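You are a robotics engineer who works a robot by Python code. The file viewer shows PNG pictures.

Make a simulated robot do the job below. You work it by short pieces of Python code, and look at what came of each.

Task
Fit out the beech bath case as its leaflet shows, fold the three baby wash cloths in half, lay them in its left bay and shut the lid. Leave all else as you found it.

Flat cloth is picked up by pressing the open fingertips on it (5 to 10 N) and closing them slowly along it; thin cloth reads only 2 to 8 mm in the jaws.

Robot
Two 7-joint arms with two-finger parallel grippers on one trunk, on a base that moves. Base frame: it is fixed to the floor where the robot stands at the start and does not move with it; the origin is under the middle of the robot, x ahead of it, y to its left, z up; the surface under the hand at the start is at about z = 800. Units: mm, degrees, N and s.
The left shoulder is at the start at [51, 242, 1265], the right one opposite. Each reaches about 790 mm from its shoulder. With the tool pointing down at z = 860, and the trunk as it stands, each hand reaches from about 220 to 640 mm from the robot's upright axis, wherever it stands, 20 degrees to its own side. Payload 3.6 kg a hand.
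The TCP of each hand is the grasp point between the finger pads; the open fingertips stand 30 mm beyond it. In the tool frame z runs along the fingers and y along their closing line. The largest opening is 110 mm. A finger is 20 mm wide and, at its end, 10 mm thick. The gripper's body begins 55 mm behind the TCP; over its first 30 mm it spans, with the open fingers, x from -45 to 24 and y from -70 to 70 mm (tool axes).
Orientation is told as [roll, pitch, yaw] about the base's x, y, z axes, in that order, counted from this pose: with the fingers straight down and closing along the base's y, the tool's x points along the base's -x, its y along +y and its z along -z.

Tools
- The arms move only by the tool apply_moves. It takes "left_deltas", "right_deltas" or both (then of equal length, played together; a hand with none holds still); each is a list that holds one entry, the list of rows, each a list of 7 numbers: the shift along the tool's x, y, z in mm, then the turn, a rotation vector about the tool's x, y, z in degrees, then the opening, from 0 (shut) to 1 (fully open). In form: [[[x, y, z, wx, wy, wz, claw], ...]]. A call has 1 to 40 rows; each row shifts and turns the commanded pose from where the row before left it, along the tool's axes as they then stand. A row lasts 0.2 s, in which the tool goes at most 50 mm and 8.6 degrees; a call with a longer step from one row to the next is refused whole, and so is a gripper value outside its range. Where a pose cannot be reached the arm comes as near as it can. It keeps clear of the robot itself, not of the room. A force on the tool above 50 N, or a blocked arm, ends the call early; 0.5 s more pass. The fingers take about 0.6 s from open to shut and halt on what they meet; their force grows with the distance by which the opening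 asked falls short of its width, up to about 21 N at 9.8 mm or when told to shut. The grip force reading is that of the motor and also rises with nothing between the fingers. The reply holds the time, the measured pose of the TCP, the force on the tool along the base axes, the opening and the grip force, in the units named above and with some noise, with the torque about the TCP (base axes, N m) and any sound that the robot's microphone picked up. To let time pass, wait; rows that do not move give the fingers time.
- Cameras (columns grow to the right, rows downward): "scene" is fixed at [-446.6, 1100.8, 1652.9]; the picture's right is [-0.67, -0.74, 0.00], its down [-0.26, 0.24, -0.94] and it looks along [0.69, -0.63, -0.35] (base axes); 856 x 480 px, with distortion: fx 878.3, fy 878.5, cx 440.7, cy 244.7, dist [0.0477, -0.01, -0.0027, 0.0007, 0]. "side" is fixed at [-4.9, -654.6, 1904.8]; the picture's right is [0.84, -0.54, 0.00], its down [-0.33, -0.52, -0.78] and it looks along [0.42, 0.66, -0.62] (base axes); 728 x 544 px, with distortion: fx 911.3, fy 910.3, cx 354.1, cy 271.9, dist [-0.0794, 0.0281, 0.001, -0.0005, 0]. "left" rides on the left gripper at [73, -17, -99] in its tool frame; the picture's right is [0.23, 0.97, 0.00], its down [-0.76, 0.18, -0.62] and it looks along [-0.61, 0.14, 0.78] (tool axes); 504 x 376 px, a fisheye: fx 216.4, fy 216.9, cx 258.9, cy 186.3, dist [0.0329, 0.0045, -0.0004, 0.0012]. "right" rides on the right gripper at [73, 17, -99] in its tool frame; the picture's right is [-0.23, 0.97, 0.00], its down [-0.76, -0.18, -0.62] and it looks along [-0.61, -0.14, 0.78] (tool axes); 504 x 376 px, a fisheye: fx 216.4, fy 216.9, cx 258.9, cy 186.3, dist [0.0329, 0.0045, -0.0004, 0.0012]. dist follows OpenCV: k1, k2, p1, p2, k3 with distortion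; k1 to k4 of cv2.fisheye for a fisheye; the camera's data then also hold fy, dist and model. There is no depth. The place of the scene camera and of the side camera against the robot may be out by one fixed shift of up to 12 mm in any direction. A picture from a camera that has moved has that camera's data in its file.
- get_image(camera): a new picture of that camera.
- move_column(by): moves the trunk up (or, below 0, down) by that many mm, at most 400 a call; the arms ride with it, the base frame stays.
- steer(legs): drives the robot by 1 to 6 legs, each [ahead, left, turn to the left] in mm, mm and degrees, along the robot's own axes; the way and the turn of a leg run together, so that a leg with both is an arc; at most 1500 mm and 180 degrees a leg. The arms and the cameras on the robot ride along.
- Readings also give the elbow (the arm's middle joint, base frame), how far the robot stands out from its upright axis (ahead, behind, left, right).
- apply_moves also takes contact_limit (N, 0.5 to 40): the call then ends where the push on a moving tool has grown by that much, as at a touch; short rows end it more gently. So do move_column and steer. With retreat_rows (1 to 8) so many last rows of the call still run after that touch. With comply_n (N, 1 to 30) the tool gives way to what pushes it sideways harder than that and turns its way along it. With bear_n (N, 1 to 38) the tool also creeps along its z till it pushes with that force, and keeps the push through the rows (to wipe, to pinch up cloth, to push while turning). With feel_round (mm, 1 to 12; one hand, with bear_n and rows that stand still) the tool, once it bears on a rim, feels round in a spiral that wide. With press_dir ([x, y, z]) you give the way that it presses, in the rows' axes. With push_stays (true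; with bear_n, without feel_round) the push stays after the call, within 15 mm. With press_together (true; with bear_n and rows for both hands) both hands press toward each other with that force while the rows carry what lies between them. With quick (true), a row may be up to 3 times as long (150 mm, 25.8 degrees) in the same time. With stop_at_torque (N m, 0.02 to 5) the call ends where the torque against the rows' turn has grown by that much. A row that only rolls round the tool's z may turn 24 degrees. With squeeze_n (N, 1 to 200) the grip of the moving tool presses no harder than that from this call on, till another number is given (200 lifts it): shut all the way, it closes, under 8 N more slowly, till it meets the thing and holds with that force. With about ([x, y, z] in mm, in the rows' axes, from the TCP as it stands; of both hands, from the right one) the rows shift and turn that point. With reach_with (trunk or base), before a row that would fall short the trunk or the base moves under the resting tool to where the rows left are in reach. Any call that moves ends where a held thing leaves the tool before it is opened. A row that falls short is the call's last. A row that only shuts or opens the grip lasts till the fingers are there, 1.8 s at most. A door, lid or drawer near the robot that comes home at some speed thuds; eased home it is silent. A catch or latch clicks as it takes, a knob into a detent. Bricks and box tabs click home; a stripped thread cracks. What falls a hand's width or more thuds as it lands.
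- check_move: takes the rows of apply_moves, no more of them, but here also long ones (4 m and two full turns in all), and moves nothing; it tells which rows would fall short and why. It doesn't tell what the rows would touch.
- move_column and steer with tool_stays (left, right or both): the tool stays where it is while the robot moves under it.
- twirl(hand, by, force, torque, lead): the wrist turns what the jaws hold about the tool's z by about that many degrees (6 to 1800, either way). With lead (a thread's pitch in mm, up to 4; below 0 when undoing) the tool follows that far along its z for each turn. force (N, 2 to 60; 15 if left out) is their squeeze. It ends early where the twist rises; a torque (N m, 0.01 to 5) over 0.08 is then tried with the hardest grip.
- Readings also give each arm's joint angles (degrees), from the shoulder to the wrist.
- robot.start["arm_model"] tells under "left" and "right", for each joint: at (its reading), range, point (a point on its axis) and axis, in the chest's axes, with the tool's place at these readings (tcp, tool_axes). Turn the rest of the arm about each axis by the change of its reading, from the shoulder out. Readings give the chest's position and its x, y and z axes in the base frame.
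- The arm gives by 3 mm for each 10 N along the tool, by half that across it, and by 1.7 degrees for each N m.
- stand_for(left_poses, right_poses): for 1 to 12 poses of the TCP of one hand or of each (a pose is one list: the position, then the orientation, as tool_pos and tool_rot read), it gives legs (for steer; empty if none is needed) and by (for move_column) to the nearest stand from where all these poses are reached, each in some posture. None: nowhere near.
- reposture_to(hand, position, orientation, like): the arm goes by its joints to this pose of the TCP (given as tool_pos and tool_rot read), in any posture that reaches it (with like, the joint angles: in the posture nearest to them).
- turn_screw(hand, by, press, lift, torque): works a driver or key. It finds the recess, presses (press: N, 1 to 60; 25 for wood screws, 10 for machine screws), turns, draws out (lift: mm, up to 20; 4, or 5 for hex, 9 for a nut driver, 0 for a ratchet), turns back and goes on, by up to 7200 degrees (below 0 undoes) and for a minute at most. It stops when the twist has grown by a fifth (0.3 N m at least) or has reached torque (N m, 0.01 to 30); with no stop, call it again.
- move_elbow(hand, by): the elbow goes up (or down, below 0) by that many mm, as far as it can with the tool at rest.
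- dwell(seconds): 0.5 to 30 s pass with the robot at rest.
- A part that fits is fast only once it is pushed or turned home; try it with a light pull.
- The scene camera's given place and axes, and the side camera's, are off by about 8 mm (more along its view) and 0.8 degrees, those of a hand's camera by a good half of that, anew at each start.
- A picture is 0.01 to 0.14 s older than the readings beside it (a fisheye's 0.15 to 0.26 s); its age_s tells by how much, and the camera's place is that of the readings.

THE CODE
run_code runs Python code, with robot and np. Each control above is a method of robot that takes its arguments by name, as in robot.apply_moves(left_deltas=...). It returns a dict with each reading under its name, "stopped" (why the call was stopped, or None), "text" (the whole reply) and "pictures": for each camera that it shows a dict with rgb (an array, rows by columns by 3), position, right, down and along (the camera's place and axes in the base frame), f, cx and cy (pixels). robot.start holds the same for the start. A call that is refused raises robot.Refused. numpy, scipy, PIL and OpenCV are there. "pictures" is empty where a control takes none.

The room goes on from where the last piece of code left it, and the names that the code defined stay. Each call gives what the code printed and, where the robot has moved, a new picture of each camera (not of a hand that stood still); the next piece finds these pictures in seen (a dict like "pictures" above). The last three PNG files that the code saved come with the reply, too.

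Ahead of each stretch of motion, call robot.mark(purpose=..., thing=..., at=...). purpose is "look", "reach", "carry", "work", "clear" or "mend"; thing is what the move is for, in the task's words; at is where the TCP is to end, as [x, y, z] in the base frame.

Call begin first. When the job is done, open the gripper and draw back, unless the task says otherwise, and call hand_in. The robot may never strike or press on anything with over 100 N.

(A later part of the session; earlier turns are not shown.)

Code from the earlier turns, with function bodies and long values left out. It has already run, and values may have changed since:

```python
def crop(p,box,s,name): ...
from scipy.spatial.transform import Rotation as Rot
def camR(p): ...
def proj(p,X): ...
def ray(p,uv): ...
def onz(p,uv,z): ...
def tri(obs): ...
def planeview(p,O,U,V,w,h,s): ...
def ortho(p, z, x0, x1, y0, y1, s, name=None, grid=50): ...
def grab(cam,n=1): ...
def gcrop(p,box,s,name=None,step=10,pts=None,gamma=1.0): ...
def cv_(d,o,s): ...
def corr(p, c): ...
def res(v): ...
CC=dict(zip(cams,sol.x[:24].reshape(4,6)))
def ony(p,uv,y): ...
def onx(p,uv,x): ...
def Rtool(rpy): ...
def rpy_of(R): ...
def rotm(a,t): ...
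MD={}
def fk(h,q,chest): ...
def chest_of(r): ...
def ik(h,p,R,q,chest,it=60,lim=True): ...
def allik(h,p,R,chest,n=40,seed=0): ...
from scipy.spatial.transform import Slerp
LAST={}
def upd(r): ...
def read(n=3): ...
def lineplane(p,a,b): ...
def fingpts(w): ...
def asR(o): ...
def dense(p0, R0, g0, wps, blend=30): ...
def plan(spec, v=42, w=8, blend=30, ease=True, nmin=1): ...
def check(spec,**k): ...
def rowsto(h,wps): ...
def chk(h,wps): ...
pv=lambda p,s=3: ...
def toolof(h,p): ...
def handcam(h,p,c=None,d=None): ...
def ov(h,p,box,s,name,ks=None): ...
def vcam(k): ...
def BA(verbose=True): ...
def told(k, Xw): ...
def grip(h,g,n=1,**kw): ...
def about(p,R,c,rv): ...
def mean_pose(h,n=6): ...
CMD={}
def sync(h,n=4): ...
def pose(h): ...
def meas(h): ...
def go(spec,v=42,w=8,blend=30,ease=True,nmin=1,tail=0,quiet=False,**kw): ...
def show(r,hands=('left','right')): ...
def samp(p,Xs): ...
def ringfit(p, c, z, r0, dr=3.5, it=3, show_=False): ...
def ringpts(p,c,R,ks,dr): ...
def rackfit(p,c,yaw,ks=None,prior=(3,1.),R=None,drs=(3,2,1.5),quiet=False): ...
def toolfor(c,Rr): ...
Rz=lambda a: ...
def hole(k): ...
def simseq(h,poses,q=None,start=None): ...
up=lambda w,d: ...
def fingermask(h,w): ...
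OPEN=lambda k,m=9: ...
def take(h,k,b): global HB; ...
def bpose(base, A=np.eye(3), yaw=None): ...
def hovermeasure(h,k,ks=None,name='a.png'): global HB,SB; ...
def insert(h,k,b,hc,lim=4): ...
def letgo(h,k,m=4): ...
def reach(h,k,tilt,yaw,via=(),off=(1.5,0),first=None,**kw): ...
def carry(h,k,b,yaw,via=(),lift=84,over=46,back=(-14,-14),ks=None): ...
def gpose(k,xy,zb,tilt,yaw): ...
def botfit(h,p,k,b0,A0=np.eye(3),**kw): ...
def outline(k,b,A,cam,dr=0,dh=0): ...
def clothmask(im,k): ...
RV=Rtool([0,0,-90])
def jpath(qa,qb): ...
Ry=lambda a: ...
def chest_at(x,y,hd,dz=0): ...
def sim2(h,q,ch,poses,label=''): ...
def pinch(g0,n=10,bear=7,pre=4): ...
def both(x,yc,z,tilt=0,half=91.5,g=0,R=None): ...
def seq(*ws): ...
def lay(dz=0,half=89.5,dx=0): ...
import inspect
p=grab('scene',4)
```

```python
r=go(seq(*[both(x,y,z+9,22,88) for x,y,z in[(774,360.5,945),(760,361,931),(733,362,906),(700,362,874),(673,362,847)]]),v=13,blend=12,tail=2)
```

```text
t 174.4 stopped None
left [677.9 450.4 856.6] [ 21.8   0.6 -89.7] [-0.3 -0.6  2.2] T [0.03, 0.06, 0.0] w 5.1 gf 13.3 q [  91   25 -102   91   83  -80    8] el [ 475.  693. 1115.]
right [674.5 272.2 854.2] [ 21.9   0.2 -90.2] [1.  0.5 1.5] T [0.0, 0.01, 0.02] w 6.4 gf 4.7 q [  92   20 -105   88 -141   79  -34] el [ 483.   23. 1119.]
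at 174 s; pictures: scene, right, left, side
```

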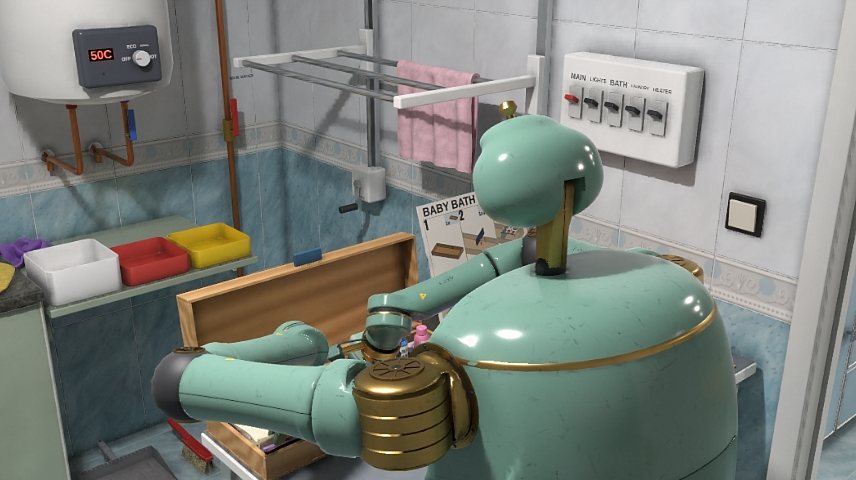

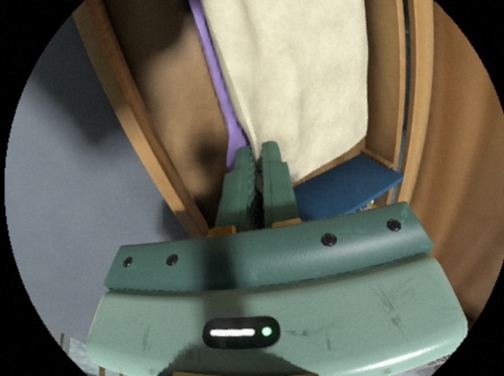

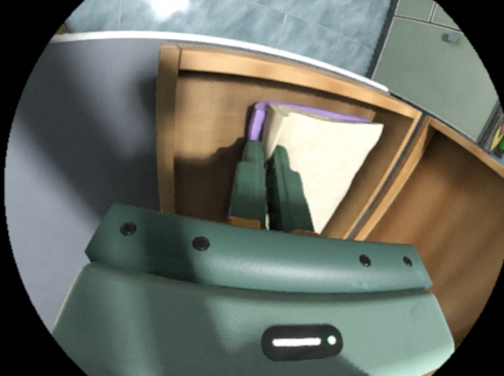

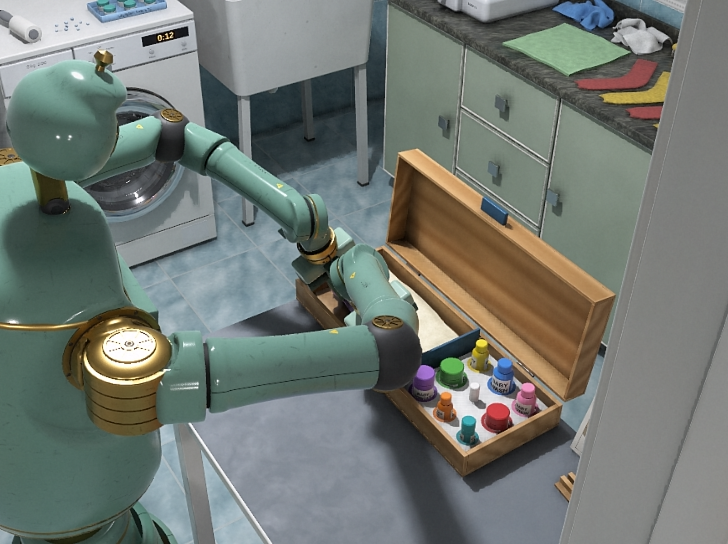

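```python
for k,v in LAST.items():
    if k!='pictures': print(k,v)
for h in ('left','right'): print(h,MD[h]['rng'].tolist())
```

```text
stopped None
t 174.4
left_tool_pos [677.9, 450.4, 856.6]
left_tool_rot [21.8, 0.6, -89.7]
left_ft_force [-0.3, -0.6, 2.2]
left_wrist_torque [0.03, 0.06, 0.0]
left_grip_width 5.1
left_grasp_force 13.3
left_joint angles [91.3, 25.0, -102.3, 90.6, 82.9, -80.4, 7.9]
left_elbow [475.0, 693.0, 1114.9]
right_tool_pos [674.5, 272.2, 854.2]
right_tool_rot [21.9, 0.2, -90.2]
right_ft_force [1.0, 0.5, 1.5]
right_wrist_torque [0.0, 0.01, 0.02]
right_grip_width 6.4
right_grasp_force 4.7
right_joint angles [92.5, 20.0, -104.6, 88.4, -141.4, 78.9, -34.0]
right_elbow [483.1, 23.1, 1119.3]
trunk travel left (down, up) [-280.0, 483.0]
robot x, y, heading [107.0, 348.9, -0.2]
stands out [610.0, 310.0, 420.0, 390.0]
chest position [164.5, 345.7, 1166.2]
chest axes [[0.986, -0.0012, -0.1668], [0.0013, 1.0, 0.0], [0.1668, -0.0002, 0.986]]
right joints allow a turn about the tool's z of [220.0, -160.0]
left_mean force [-0.32, -0.54, 2.17]
right_mean force [0.73, 0.29, 1.25]
stopped in row 4 (right hand) the force on the tool changed by as much as was asked; the commanded pose now lies on the row's line, as far along as the tool got
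stopped in row 13 (right hand) the force on the tool changed by as much as was asked; the commanded pose now lies on the row's line, as far along as the tool got
stopped in row 9 (right hand) the force on the tool changed by as much as was asked; the commanded pose now lies on the row's line, as far along as the tool got
stopped in row 10 (right hand) the force on the tool changed by as much as was asked; the commanded pose now lies on the row's line, as far along as the tool got
left joints allow a turn about the tool's z of [180.0, -160.0]
left [[-66.0, 170.0], [-23.0, 147.0], [-147.0, 147.0], [2.0, 144.0], [-164.0, 164.0], [-164.0, 164.0], [-172.0, 172.0]]
right [[-66.0, 170.0], [-23.0, 147.0], [-147.0, 147.0], [2.0, 144.0], [-164.0, 164.0], [-164.0, 164.0], [-172.0, 172.0]]
at 174 s; pictures: none, as the robot has not moved
```

```python
def chest_at(x,y,hd,dz=0):
    c,A=chest_of(LAST);x0,y0,h0=LAST['robot x, y, heading']
    M=Rz(hd-h0);return np.array([x,y,0])+M@(c-[x0,y0,0])+[0,0,dz],M@A
def to_cur(p,R,st):
    x0,y0,h0=LAST['robot x, y, heading'];M=Rz(h0-st[2])
    return np.array([x0,y0,0])+M@(np.array(p,float)-[st[0],st[1],0]),M@R
def walk(h,q,ch,poses,n=6):
    p,R,_,_=fk(h,q,ch);q=np.array(q,float);E=0;mg=999
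    for a,b in poses:
        a=np.array(a,float);sl=Slerp([0,1],Rot.from_matrix([R,b]))
        for t in np.linspace(0,1,n+1)[1:]:
            q,e,pts=ik(h,p+(a-p)*t,sl(t).as_matrix(),q,ch,it=25);E=max(E,e);mg=min(mg,np.min(np.r_[q-MD[h]['rng'][:,0],MD[h]['rng'][:,1]-q]))
        p,R=a,b
    return q,E,mg,pts
def wallclear(pts):
    d=1e9
    for a,b,rad in((pts[1],pts[3],62),(pts[3],pts[5],50)):
        for t in np.linspace(0,1,15):
            p=a+(b-a)*t;d=min(d,np.hypot(max(0,215-p[0]),max(0,p[1]+490))-rad)
    return d
OL=np.array([465,-213,836.]);OR=np.array([461,-393,832.])
res=[]
ch0=chest_of(LAST)
for hd in(-15,-25,-35,-45):
  for x in(20,60,100):
    for y in(60,110,160):
        st=(x,y,hd);o=[]
        for h,P in(('left',OL),('right',OR)):
            hv=to_cur(P+[0,0,105],RV,st);lo=to_cur(P,RV,st)
            p0,R0=pose(h)
            q,E,mg,pts=walk(h,LAST[h+'_joint angles'],ch0,[(p0+[-18,0,60],R0),hv,lo])
            pts=fk(h,q,chest_at(*st))[2];o.append((q,E,mg,pts))
        print(st,'L err %.0f mg %.0f q4 %.0f'%(o[0][1],o[0][2],o[0][0][3]),'| R err %.0f mg %.0f q4 %.0f'%(o[1][1],o[1][2],o[1][0][3]),'el',o[1][3][3].round(),'clear %.0f'%wallclear(o[1][3]))
```

```text
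(20, 60, -15) L err 29 mg 1 q4 35 | R err 0 mg 23 q4 81 el [ 202. -457. 1135.] clear -27
(20, 110, -15) L err 189 mg 1 q4 13 | R err 0 mg 23 q4 74 el [ 195. -412. 1134.] clear 18
(20, 160, -15) L err 286 mg 1 q4 16 | R err 0 mg 23 q4 64 el [ 195. -362. 1131.] clear 47
(60, 60, -15) L err 0 mg 1 q4 49 | R err 0 mg 23 q4 92 el [ 210. -476. 1141.] clear -48
(60, 110, -15) L err 148 mg 1 q4 26 | R err 0 mg 23 q4 85 el [ 200. -431. 1141.] clear -1
(60, 160, -15) L err 264 mg 1 q4 13 | R err 0 mg 23 q4 76 el [ 197. -383. 1140.] clear 47
(100, 60, -15) L err 0 mg 2 q4 58 | R err 0 mg 23 q4 101 el [ 218. -491. 1145.] clear -62
(100, 110, -15) L err 117 mg 1 q4 37 | R err 0 mg 23 q4 94 el [ 205. -445. 1147.] clear -16
(100, 160, -15) L err 245 mg 1 q4 21 | R err 0 mg 23 q4 86 el [ 200. -397. 1146.] clear 33
(20, 60, -25) L err 0 mg 18 q4 59 | R err 0 mg 23 q4 67 el [ 192. -427. 1124.] clear 4
(20, 110, -25) L err 0 mg 3 q4 32 | R err 0 mg 23 q4 58 el [ 189. -380. 1121.] clear 47
(20, 160, -25) L err 169 mg 1 q4 19 | R err 0 mg 23 q4 44 el [ 196. -322. 1114.] clear 47
(60, 60, -25) L err 0 mg 18 q4 67 | R err 0 mg 23 q4 80 el [ 200. -454. 1131.] clear -23
(60, 110, -25) L err 0 mg 5 q4 46 | R err 0 mg 23 q4 72 el [ 193. -408. 1130.] clear 23
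(60, 160, -25) L err 147 mg 1 q4 14 | R err 0 mg 23 q4 61 el [ 194. -357. 1127.] clear 47
(100, 60, -25) L err 0 mg 16 q4 74 | R err 0 mg 23 q4 91 el [ 208. -473. 1137.] clear -43
(100, 110, -25) L err 0 mg 6 q4 54 | R err 0 mg 23 q4 83 el [ 198. -428. 1137.] clear 3
(100, 160, -25) L err 111 mg 1 q4 27 | R err 0 mg 23 q4 74 el [ 195. -379. 1136.] clear 47
(20, 60, -35) L err 0 mg 34 q4 76 | R err 0 mg 23 q4 45 el [ 186. -375. 1110.] clear 47
(20, 110, -35) L err 0 mg 24 q4 59 | R err 0 mg 23 q4 29 el [ 195. -310. 1101.] clear 47
(20, 160, -35) L err 0 mg 8 q4 29 | R err 25 mg 1 q4 7 el [ 208. -233. 1087.] clear 57
(60, 60, -35) L err 0 mg 33 q4 82 | R err 0 mg 23 q4 64 el [ 190. -416. 1121.] clear 16
(60, 110, -35) L err 0 mg 23 q4 66 | R err 0 mg 23 q4 54 el [ 189. -366. 1117.] clear 47
(60, 160, -35) L err 0 mg 10 q4 43 | R err 0 mg 23 q4 38 el [ 199. -305. 1109.] clear 47
(100, 60, -35) L err 0 mg 30 q4 87 | R err 0 mg 23 q4 77 el [ 196. -443. 1128.] clear -12
(100, 110, -35) L err 0 mg 21 q4 71 | R err 0 mg 23 q4 69 el [ 191. -397. 1127.] clear 34
(100, 160, -35) L err 0 mg 10 q4 51 | R err 0 mg 23 q4 58 el [ 194. -344. 1122.] clear 47
(20, 60, -45) L err 0 mg 41 q4 89 | R err 25 mg 2 q4 7 el [ 187. -273. 1088.] clear 56
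(20, 110, -45) L err 0 mg 40 q4 76 | R err 138 mg 1 q4 3 el [ 176. -205. 1041.] clear 125
(20, 160, -45) L err 0 mg 30 q4 58 | R err 196 mg 1 q4 3 el [ 176. -188. 1073.] clear 114
(60, 60, -45) L err 0 mg 40 q4 95 | R err 0 mg 21 q4 40 el [ 187. -354. 1107.] clear 47
(60, 110, -45) L err 0 mg 39 q4 81 | R err 1 mg 9 q4 11 el [ 211. -260. 1090.] clear 48
(60, 160, -45) L err 0 mg 29 q4 65 | R err 75 mg 1 q4 3 el [ 208. -184. 1045.] clear 121
(100, 60, -45) L err 0 mg 39 q4 99 | R err 0 mg 23 q4 60 el [ 188. -399. 1118.] clear 33
(100, 110, -45) L err 0 mg 36 q4 86 | R err 0 mg 23 q4 49 el [ 190. -346. 1113.] clear 47
(100, 160, -45) L err 0 mg 27 q4 70 | R err 0 mg 23 q4 28 el [ 209. -274. 1101.] clear 47
at 174 s; pictures: none, as the robot has not moved
```

```python
ST=(62,115,-35)
TL=to_cur(OL+[-35,55,117],RV,ST);TR=to_cur(OR+[-35,55,117],RV,ST);print(TL[0],TR[0],rpy_of(TR[1]))
w1=both(655,362,916,22,88,.25)
spec={'left':[w1['left'],(TL[0],TL[1],.55)],'right':[w1['right'],(TR[0],TR[1],.55)]}
robot.mark(purpose='clear',thing='cream wash cloth',at=[float(v) for v in TR[0]])
grip(('left','right'),.22)
r=go(spec,v=[20,32],blend=25,tail=2)
```

```text
[565.  334.7 953. ] [664.4 184.7 949. ] [  0.    0.  -55.2]
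t 175.0 stopped None
left [678.2 450.6 855.8] [ 22.1   0.2 -89.7] [ 0.3 -0.3  0.1] T [0.03, 0.05, 0.02] w 23.9 gf 0.1 q [  91   25 -102   91   82  -80    8] el [ 475.  694. 1114.]
right [674.8 271.9 853.2] [ 21.9   0.2 -90.2] [ 0.2 -0.1  0.2] T [0.0, 0.04, 0.01] w 24.6 gf 0.1 q [  92   20 -105   88 -141   79  -34] el [ 483.   24. 1118.]
t 178.0 stopped None
left [565.4 333.9 948.8] [  0.3   0.2 -54.9] [0.2 0.  0. ] T [0.0, 0.04, 0.0] w 61.0 gf 0.1 q [ 106    9 -102   92  124  -95   56] el [ 495.  609. 1192.]
right [665.4 182.6 947.3] [  0.2   0.  -55.4] [ 0.6 -0.2 -0.3] T [0.02, 0.09, 0.0] w 60.5 gf 0.0 q [ 108   29 -107   83 -109   93 -100] el [ 468.  -23. 1195.]
at 178 s; pictures: scene, right, left, side
```

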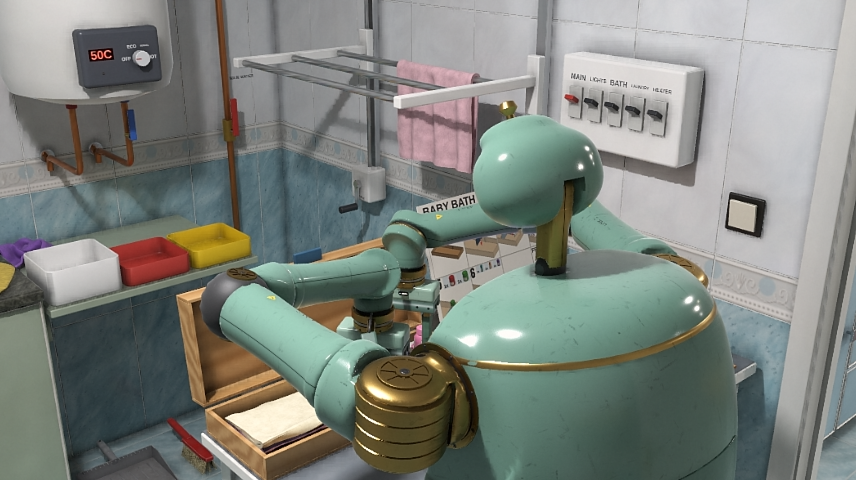

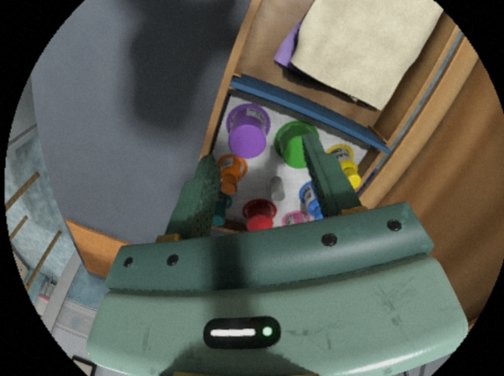

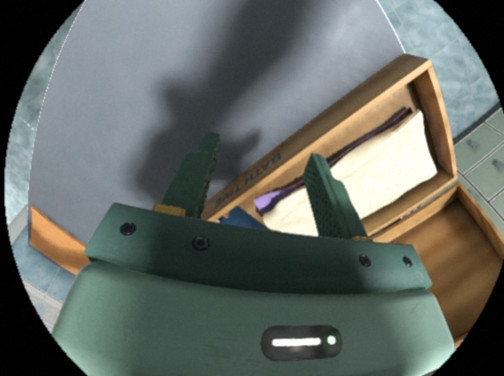

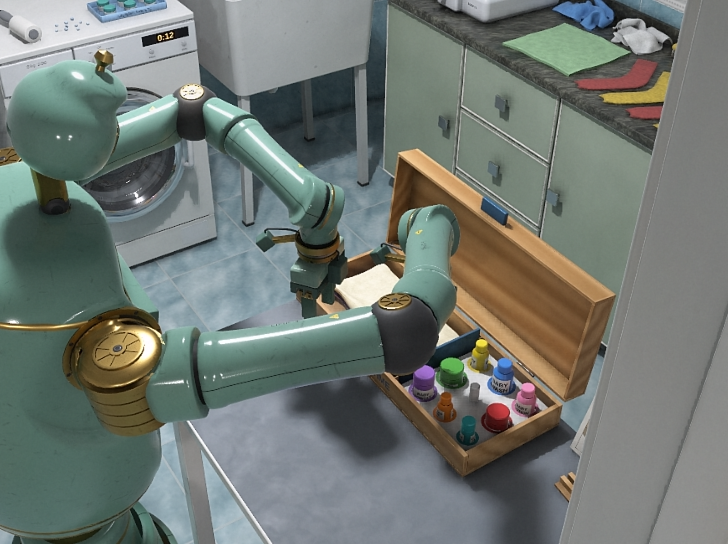

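```python
p=grab('scene',4); gcrop(p,(190,360,350,480),6,'/tmp/a.png',gamma=.8)
p=grab('left',4); gcrop(p,(220,60,470,250),4,'/tmp/b.png',gamma=.9)
p=grab('right',4); gcrop(p,(230,0,470,150),4,'/tmp/c.png',gamma=.9)
def twist(st):
    x0,y0,h0=LAST['robot x, y, heading'];th=np.radians(st[2]-h0);d=(Rz(-h0)@np.array([st[0]-x0,st[1]-y0,0]))[:2]
    V=np.eye(2) if abs(th)<1e-6 else np.array([[np.sin(th),-(1-np.cos(th))],[1-np.cos(th),np.sin(th)]])/th
    return [*map(float,np.linalg.solve(V,d)),float(np.degrees(th))]
def along(leg,t):
    x0,y0,h0=LAST['robot x, y, heading'];th=np.radians(leg[2])*t
    V=np.eye(2) if abs(th)<1e-6 else np.array([[np.sin(th),-(1-np.cos(th))],[1-np.cos(th),np.sin(th)]])/th
    d=Rz(h0)@np.r_[V@(np.array(leg[:2])*t),0];return x0+d[0],y0+d[1],h0+np.degrees(th)
def boxd(p,lo,hi): return np.linalg.norm(np.maximum(0,np.maximum(np.array(lo)-p,p-np.array(hi))))
leg=twist(ST);print(leg)
for t in np.linspace(0,1,6):
    st=along(leg,t);P_,R_,pts,_=fk('right',LAST['right_joint angles'],chest_at(*st))
    print(np.round(st),P_.round(),'el',pts[3].round(),'wr',pts[5].round(),'wall %.0f fuse %.0f'%(wallclear(pts),boxd(pts[5],(530,-495,1180),(840,-405,1380))-55))
for h,P in(('left',OL),('right',OR)):
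    q,E,mg,pts=walk(h,LAST[h+'_joint angles'],chest_at(*ST),[(P+[0,0,50],RV),(P,RV)])
    print(h,q.round(),E,mg,pts[3].round(),pts[5].round(),wallclear(pts))
```

```text
[28.263171557379657, -240.23358098062715, -34.8]
[107. 349.  -0.] [664. 182. 948.] el [ 468.  -24. 1194.] wr [ 664.  182. 1138.] wall 404 fuse 533
[110. 301.  -7.] [643.  68. 948.] el [ 423. -113. 1194.] wr [ 642.   67. 1138.] wall 315 fuse 419
[106. 252. -14.] [607. -43. 948.] el [ 367. -196. 1194.] wr [ 607.  -44. 1138.] wall 232 fuse 309
[ 97. 205. -21.] [ 559. -149.  948.] el [ 302. -272. 1194.] wr [ 558. -150. 1138.] wall 156 fuse 204
[ 82. 159. -28.] [ 497. -249.  948.] el [ 228. -339. 1194.] wr [ 497. -249. 1138.] wall 89 fuse 110
[ 62. 115. -35.] [ 425. -340.  948.] el [ 146. -397. 1194.] wr [ 424. -340. 1138.] wall 54 fuse 76
left [  90.   -1. -103.   65.  113.  -88.   38.] 0.09899543178995722 22.055234381059716 [ 493.   64. 1106.] [ 465. -213. 1026.] 227.13799142143114
right [  93.   19. -108.   54. -107.   83. -114.] 0.11106261365398946 38.96453529816324 [ 189. -363. 1117.] [ 461. -393. 1022.] 47.06008969126964
at 178 s; pictures: a.png, b.png, c.png
```

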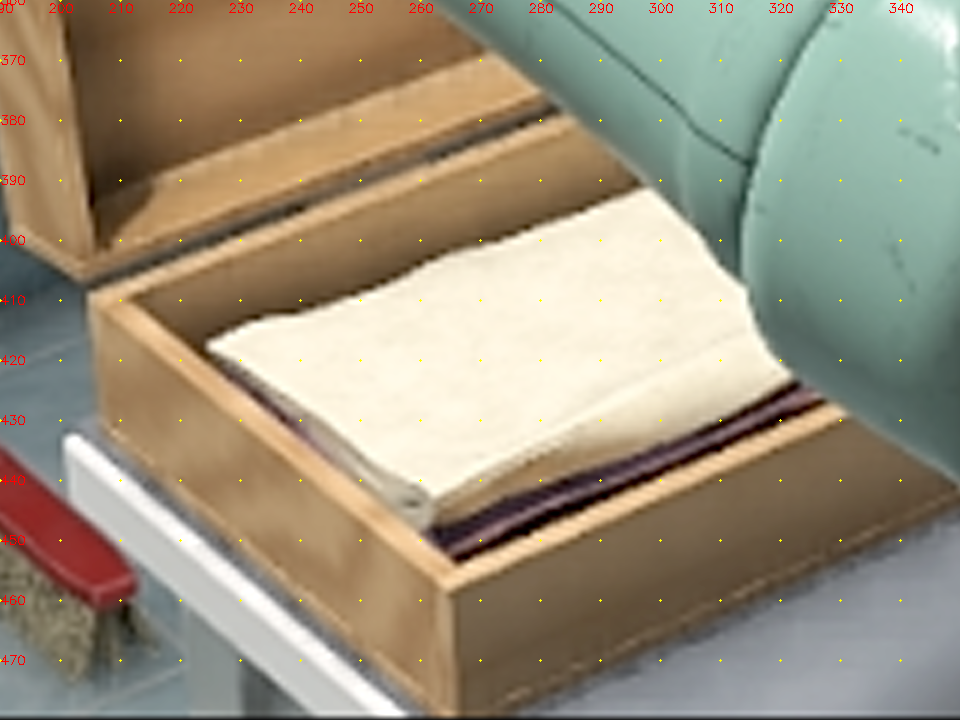

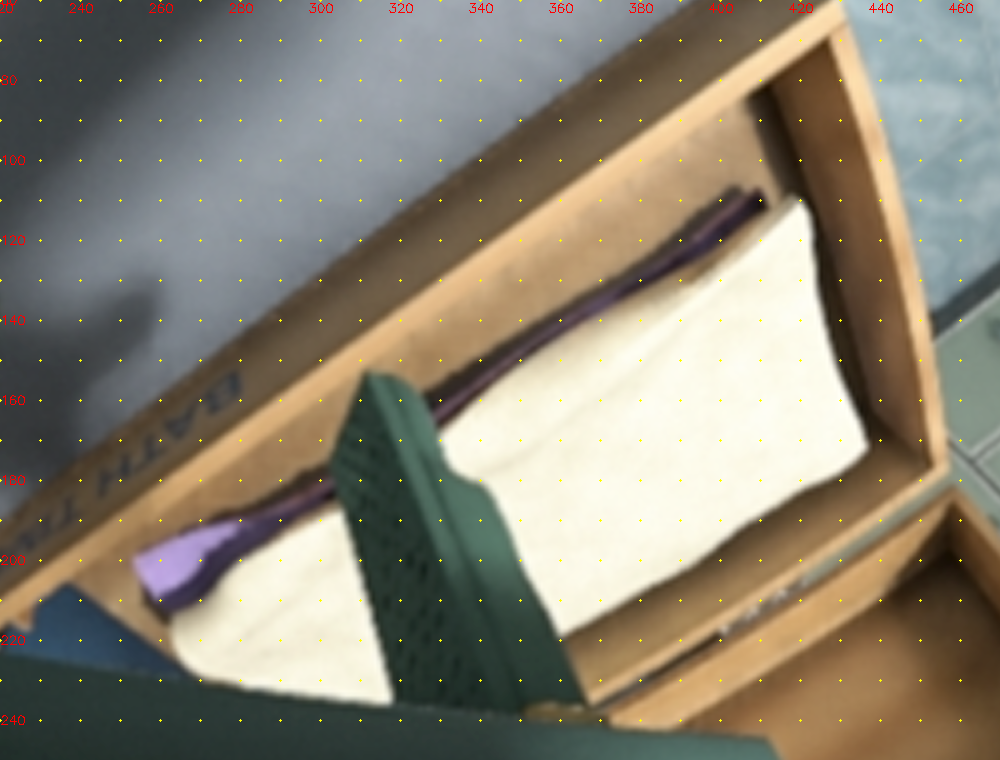

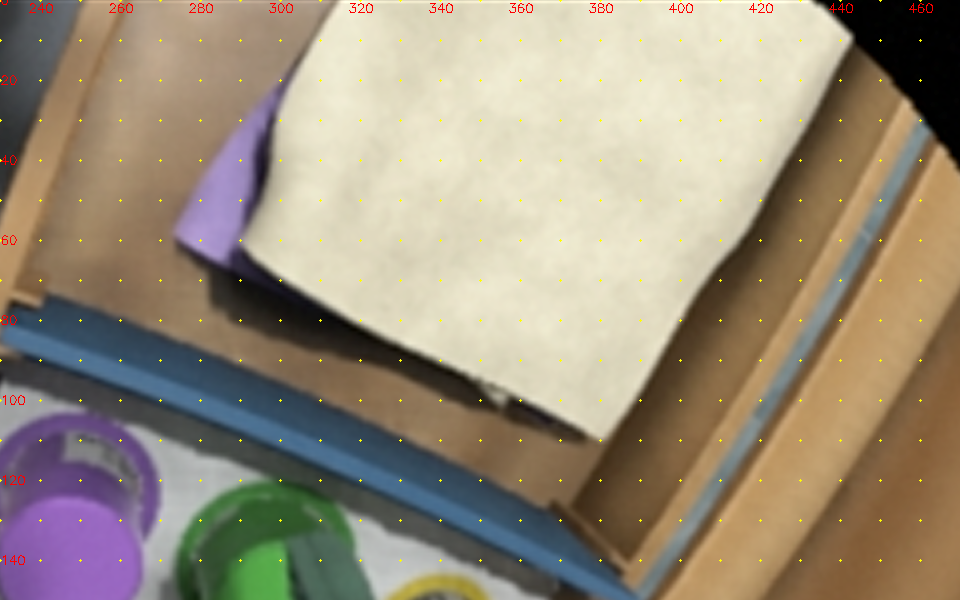

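```python
pr=handcam('right',grab('right',6));pl=handcam('left',grab('left',6))
gcrop(pr,(320,70,400,130),12,'/tmp/a.png',gamma=.7,step=5)
for z in (815,820,825): print(z,[onz(pr,uv,z).round() for uv in[(381,110),(355,102),(291,63),(273,59)]],[onz(pl,uv,z).round() for uv in[(420,109),(437,172),(263,218)]])
ortho(pl,822,610,830,190,520,3,'/tmp/b.png',20)
ortho(pr,822,610,830,190,520,3,'/tmp/c.png',20)
```

```text
815 [array([799., 243., 815.]), array([763., 235., 815.]), array([678., 242., 815.]), array([659., 238., 815.])] [array([691., 496., 815.]), array([820., 495., 815.]), array([696., 224., 815.])]
820 [array([796., 243., 820.]), array([760., 235., 820.]), array([677., 242., 820.]), array([659., 239., 820.])] [array([687., 494., 820.]), array([814., 493., 820.]), array([692., 227., 820.])]
825 [array([792., 243., 825.]), array([757., 236., 825.]), array([676., 242., 825.]), array([658., 239., 825.])] [array([683., 491., 825.]), array([807., 490., 825.]), array([688., 231., 825.])]
at 178 s; pictures: a.png, b.png, c.png
```

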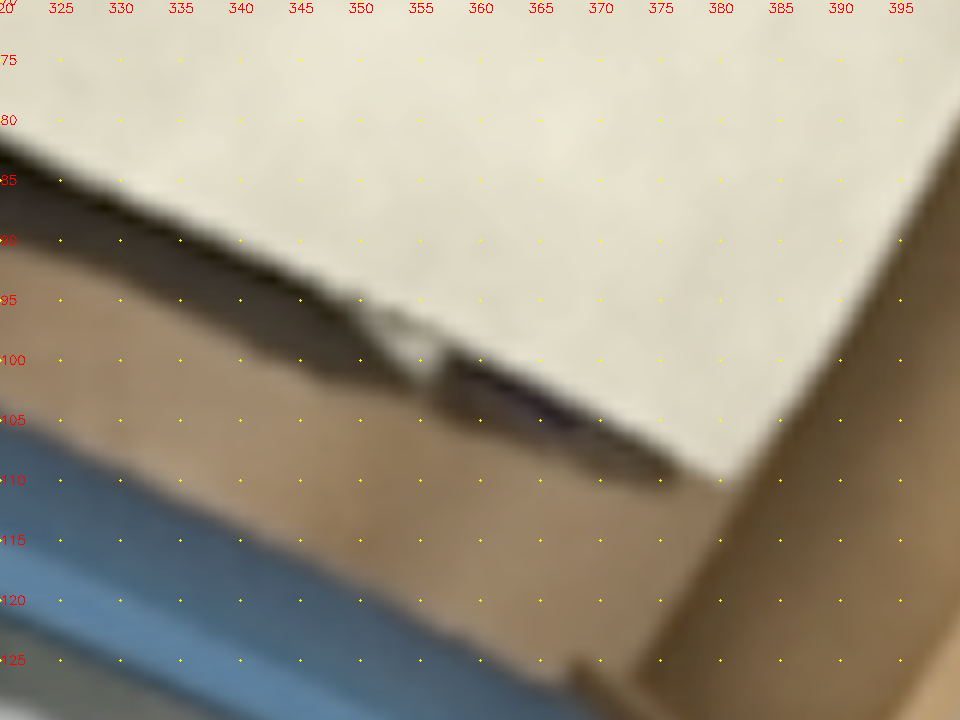

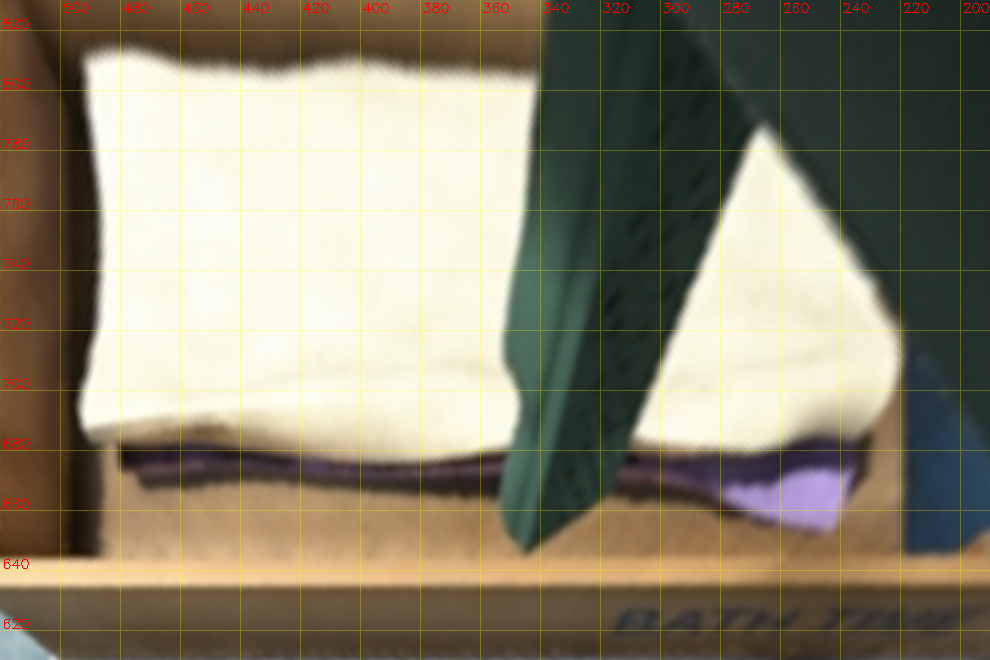

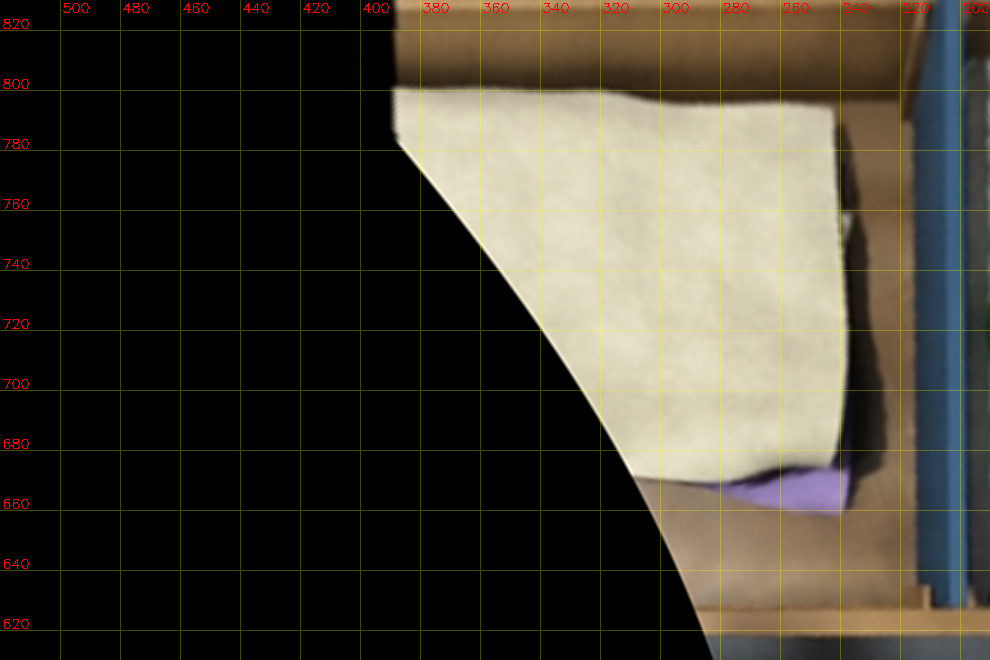

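```python
pr=handcam('right',grab('right',24))
gcrop(pr,(265,40,395,130),8,'/tmp/a.png',gamma=.5,step=10)
p=grab('side',12); gcrop(p,(320,240,490,380),6,'/tmp/b.png',gamma=.7)
p=grab('scene',24); gcrop(p,(215,385,335,465),9,'/tmp/c.png',gamma=1.3)
```

```text
at 178 s; pictures: a.png, b.png, c.png
```

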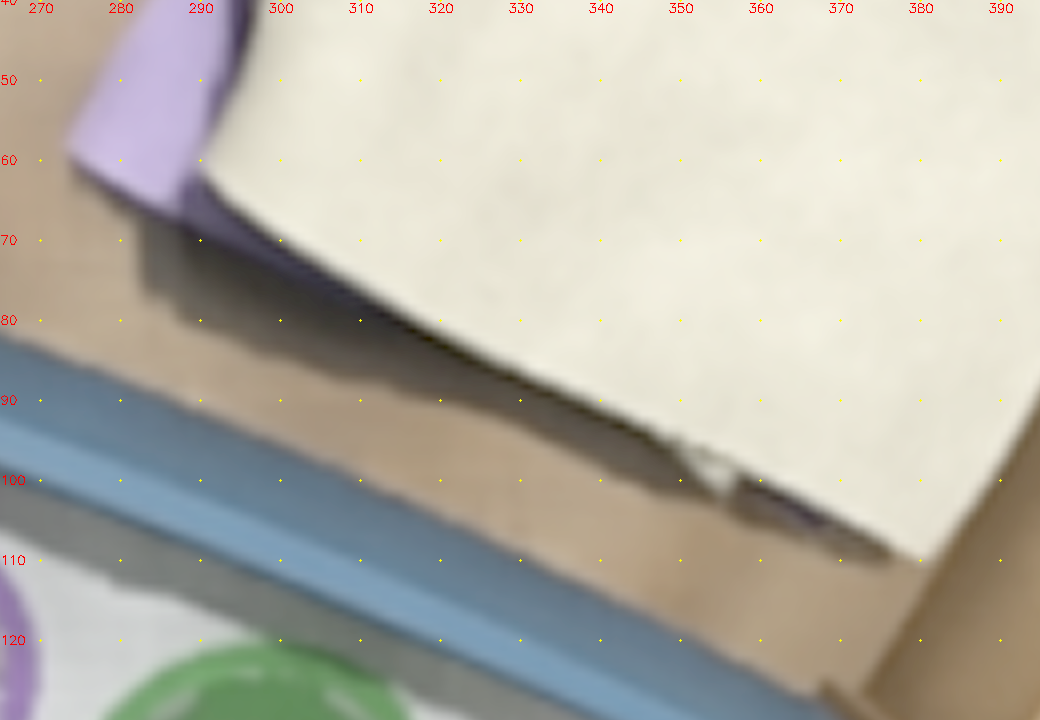

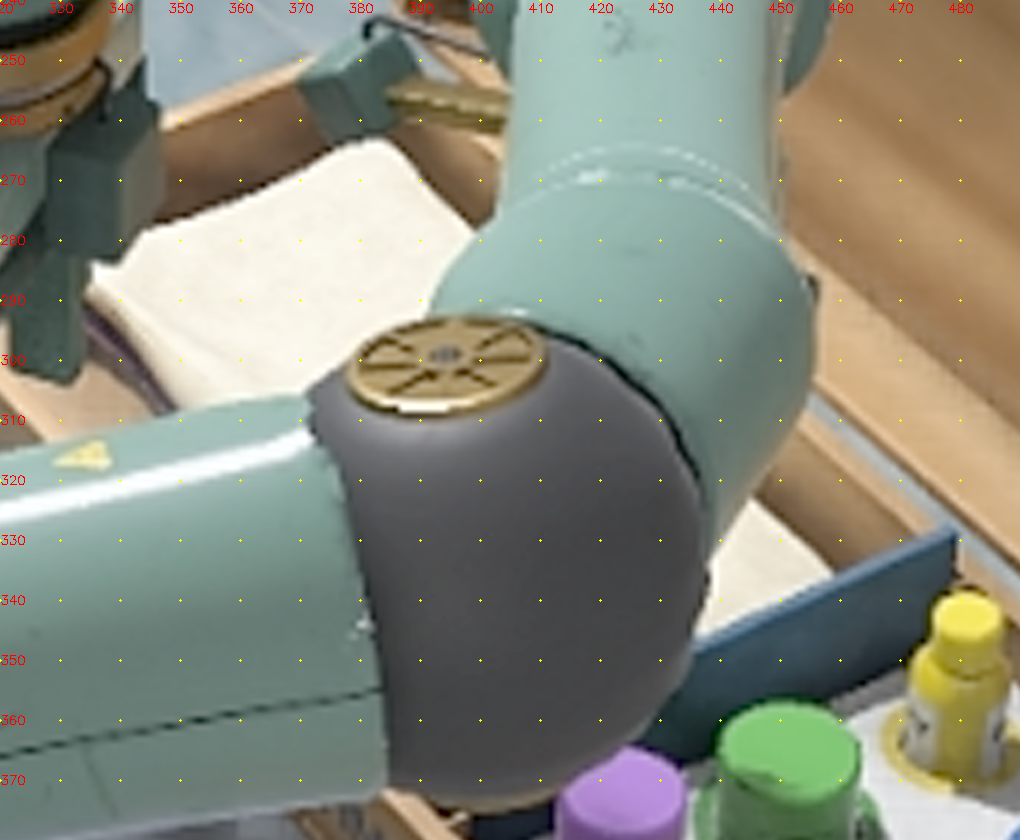

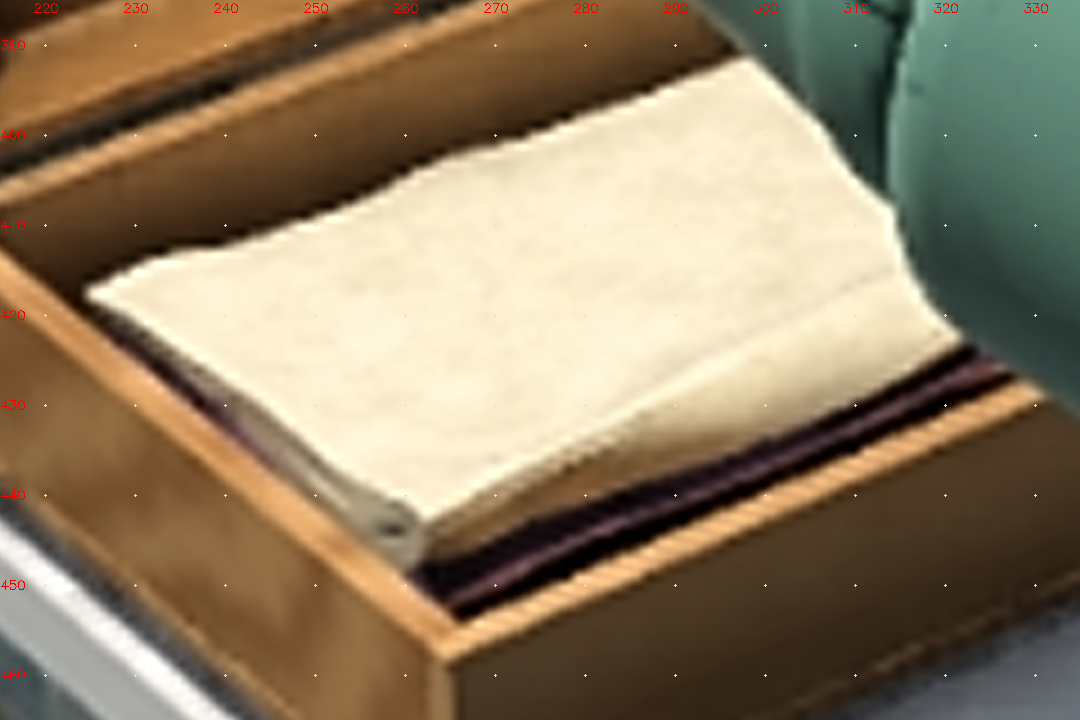

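```python
ps=corr(grab('scene',24),CC['scene'])
gcrop(ps,(218,408,272,456),18,'/tmp/a.png',gamma=.8,step=5)
for uv in[(224.5,417.5),(231,422),(240,430),(261.5,442),(261,448),(265,453)]: print(uv,ony(ps,uv,488).round())
print(tri([(ps,(224.5,417.5)),(pl,(437,172))]),tri([(ps,(261.5,442)),(pl,(420,109))]))
```

```text
(224.5, 417.5) [796. 488. 827.]
(231, 422) [773. 488. 828.]
(240, 430) [743. 488. 827.]
(261.5, 442) [671. 488. 838.]
(261, 448) [674. 488. 825.]
(265, 453) [661. 488. 822.]
(array([798.7, 487.7, 828.1]), [1.3, 1.5]) (array([674.6, 485.9, 835.5]), [0.0, 0.0])
at 178 s; pictures: a.png
```

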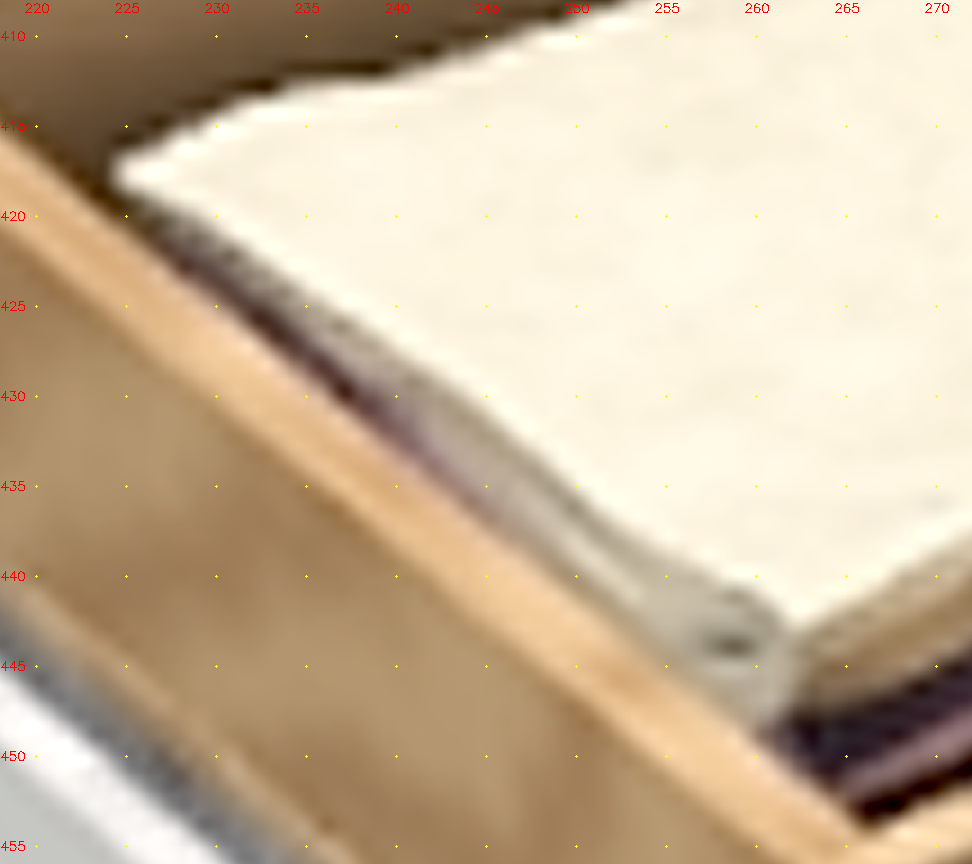

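```python
robot.mark(purpose='reach',thing='orange wash cloth',at=[461,-393,832])
r=upd(robot.steer(legs=[twist(ST)]));show(r)
print(r['robot x, y, heading'],r['stands out'])
for h in ('left','right'):
    CMD[h]=toolof(h,grab(h,3)); print(h,CMD[h][0],rpy_of(CMD[h][1]))
```

```text
t 180.4 stopped None
left [ 429.7 -161.8  948.9] [  0.4   0.3 -90.1] [ 0.  -0.4  0.2] T [0.04, 0.0, -0.01] w 61.0 gf 0.1 q [ 106    9 -102   92  124  -95   56] el [ 531.  104. 1192.]
right [ 424.5 -343.4  946.5] [  0.2   0.2 -90.7] [ 0.1 -0.5 -0.4] T [0.07, 0.02, 0.0] w 60.5 gf 0.1 q [ 108   29 -107   83 -109   93 -100] el [ 145. -397. 1194.]
[63.1, 114.5, -35.3] [620.0, 300.0, 320.0, 440.0]
left [ 429.7 -161.8  949.3] [  0.3   0.1 -90.1]
right [ 424.6 -343.5  946.5] [  0.1   0.  -90.5]
at 180 s; pictures: scene, right, left, side
```

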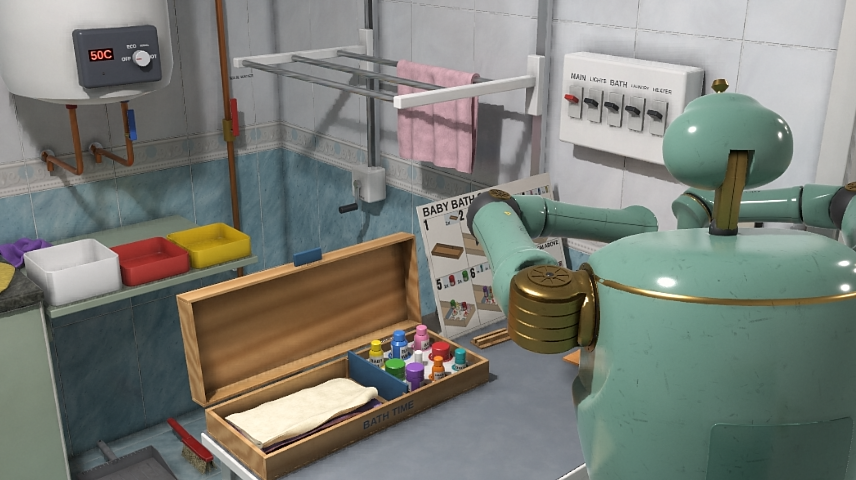

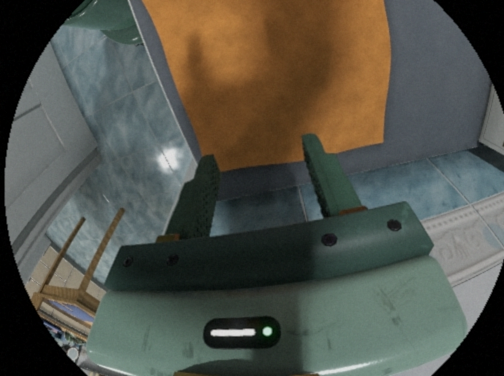

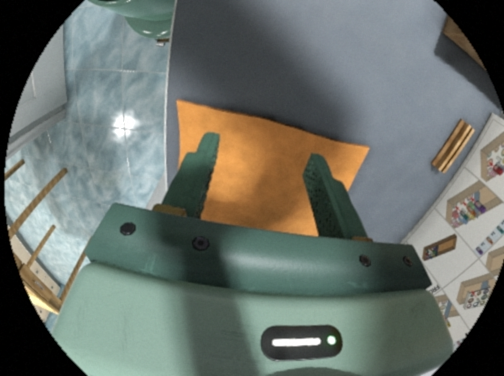

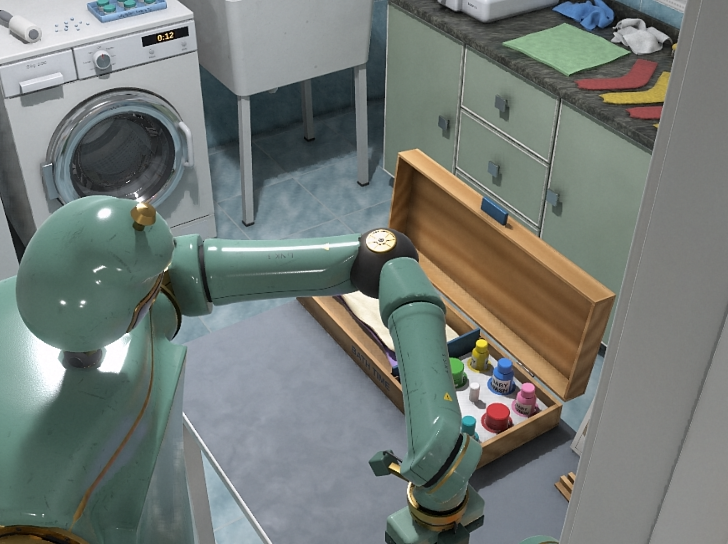

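```python
pr=handcam('right',grab('right',8));pl=handcam('left',grab('left',8))
ortho(pl,805.5,310,620,-340,-150,3,'/tmp/a.png',20)
ortho(pr,801.5,310,620,-460,-260,3,'/tmp/b.png',20)
ps=corr(grab('scene',24),CC['scene'])
gcrop(ps,(215,360,400,465),6,'/tmp/c.png',gamma=1.5)
```

```text
at 180 s; pictures: a.png, b.png, c.png
```

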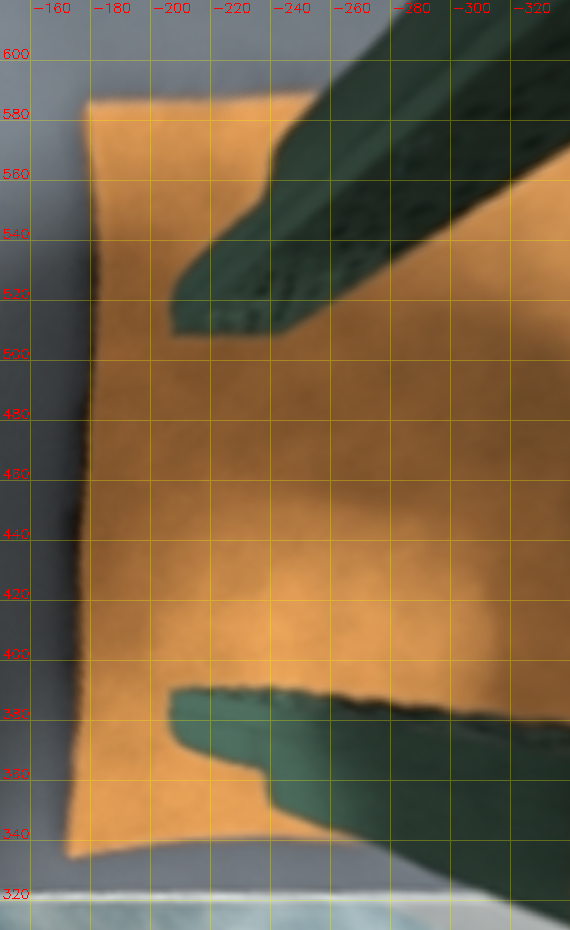

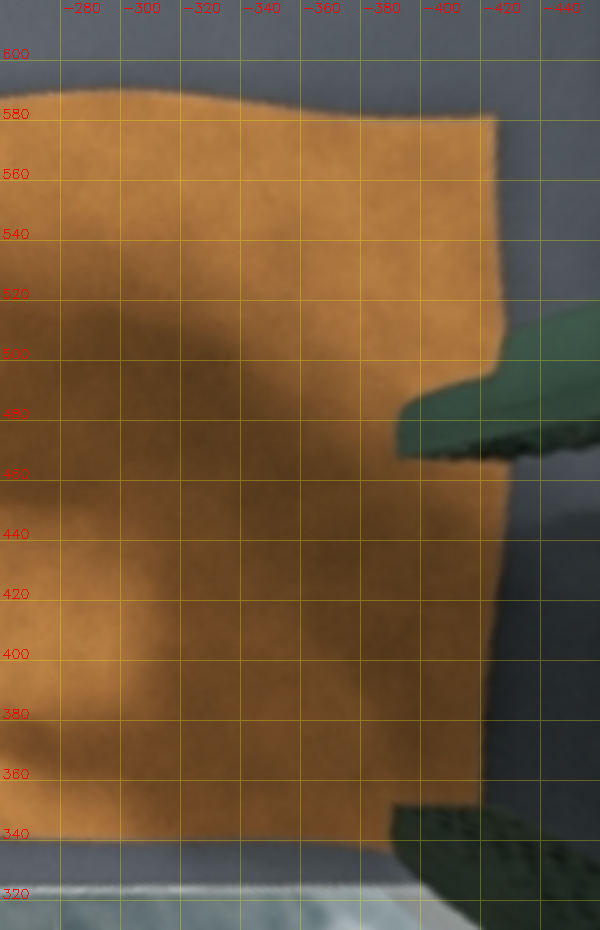

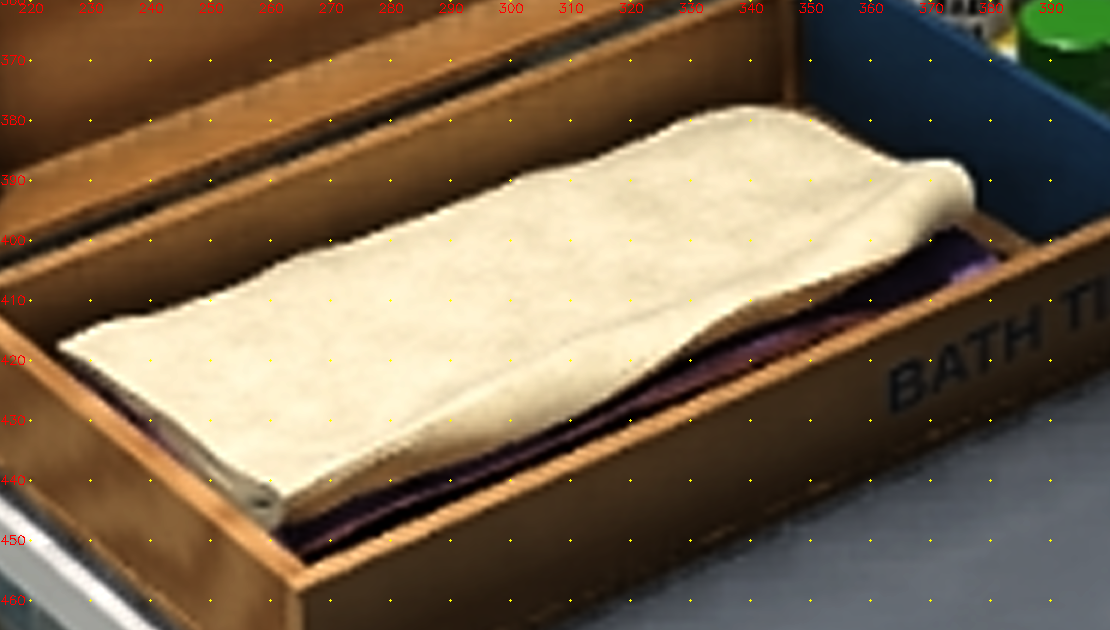

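```python
spec={'left':[(np.array([462,-206,885.]),RV,.55),(np.array([464,-208,840.]),RV,.55)],'right':[(np.array([458,-394,882.]),RV,.55),(np.array([460,-397,837.]),RV,.55)]}
print(check(spec))
robot.mark(purpose='reach',thing='orange wash cloth',at=[460,-397,834])
r=go(spec,v=[32,20],blend=30,tail=1)
```

```text
5 rows: every row is in reach
  model left end q [  91.    1. -103.   68.  113.  -89.   40.] elbow [ 502.   68. 1109.] max err 0.0
  model right end q [  93.   19. -108.   54. -107.   83. -115.] elbow [ 188. -365. 1120.] max err 0.0
None
t 182.8 stopped None
left [ 464.5 -208.   839.2] [  0.2   0.1 -90. ] [0.1 0.1 0. ] T [-0.01, 0.02, 0.0] w 61.0 gf 0.0 q [  91    1 -103   68  112  -89   40] el [ 501.   68. 1109.]
right [ 460.7 -395.6  837.5] [  0.    0.4 -90.1] [ 0.3 -0.4 -0.1] T [0.06, 0.04, 0.0] w 60.5 gf 0.1 q [  93   19 -108   54 -107   83 -115] el [ 188. -365. 1121.]
at 183 s; pictures: scene, right, left, side
```

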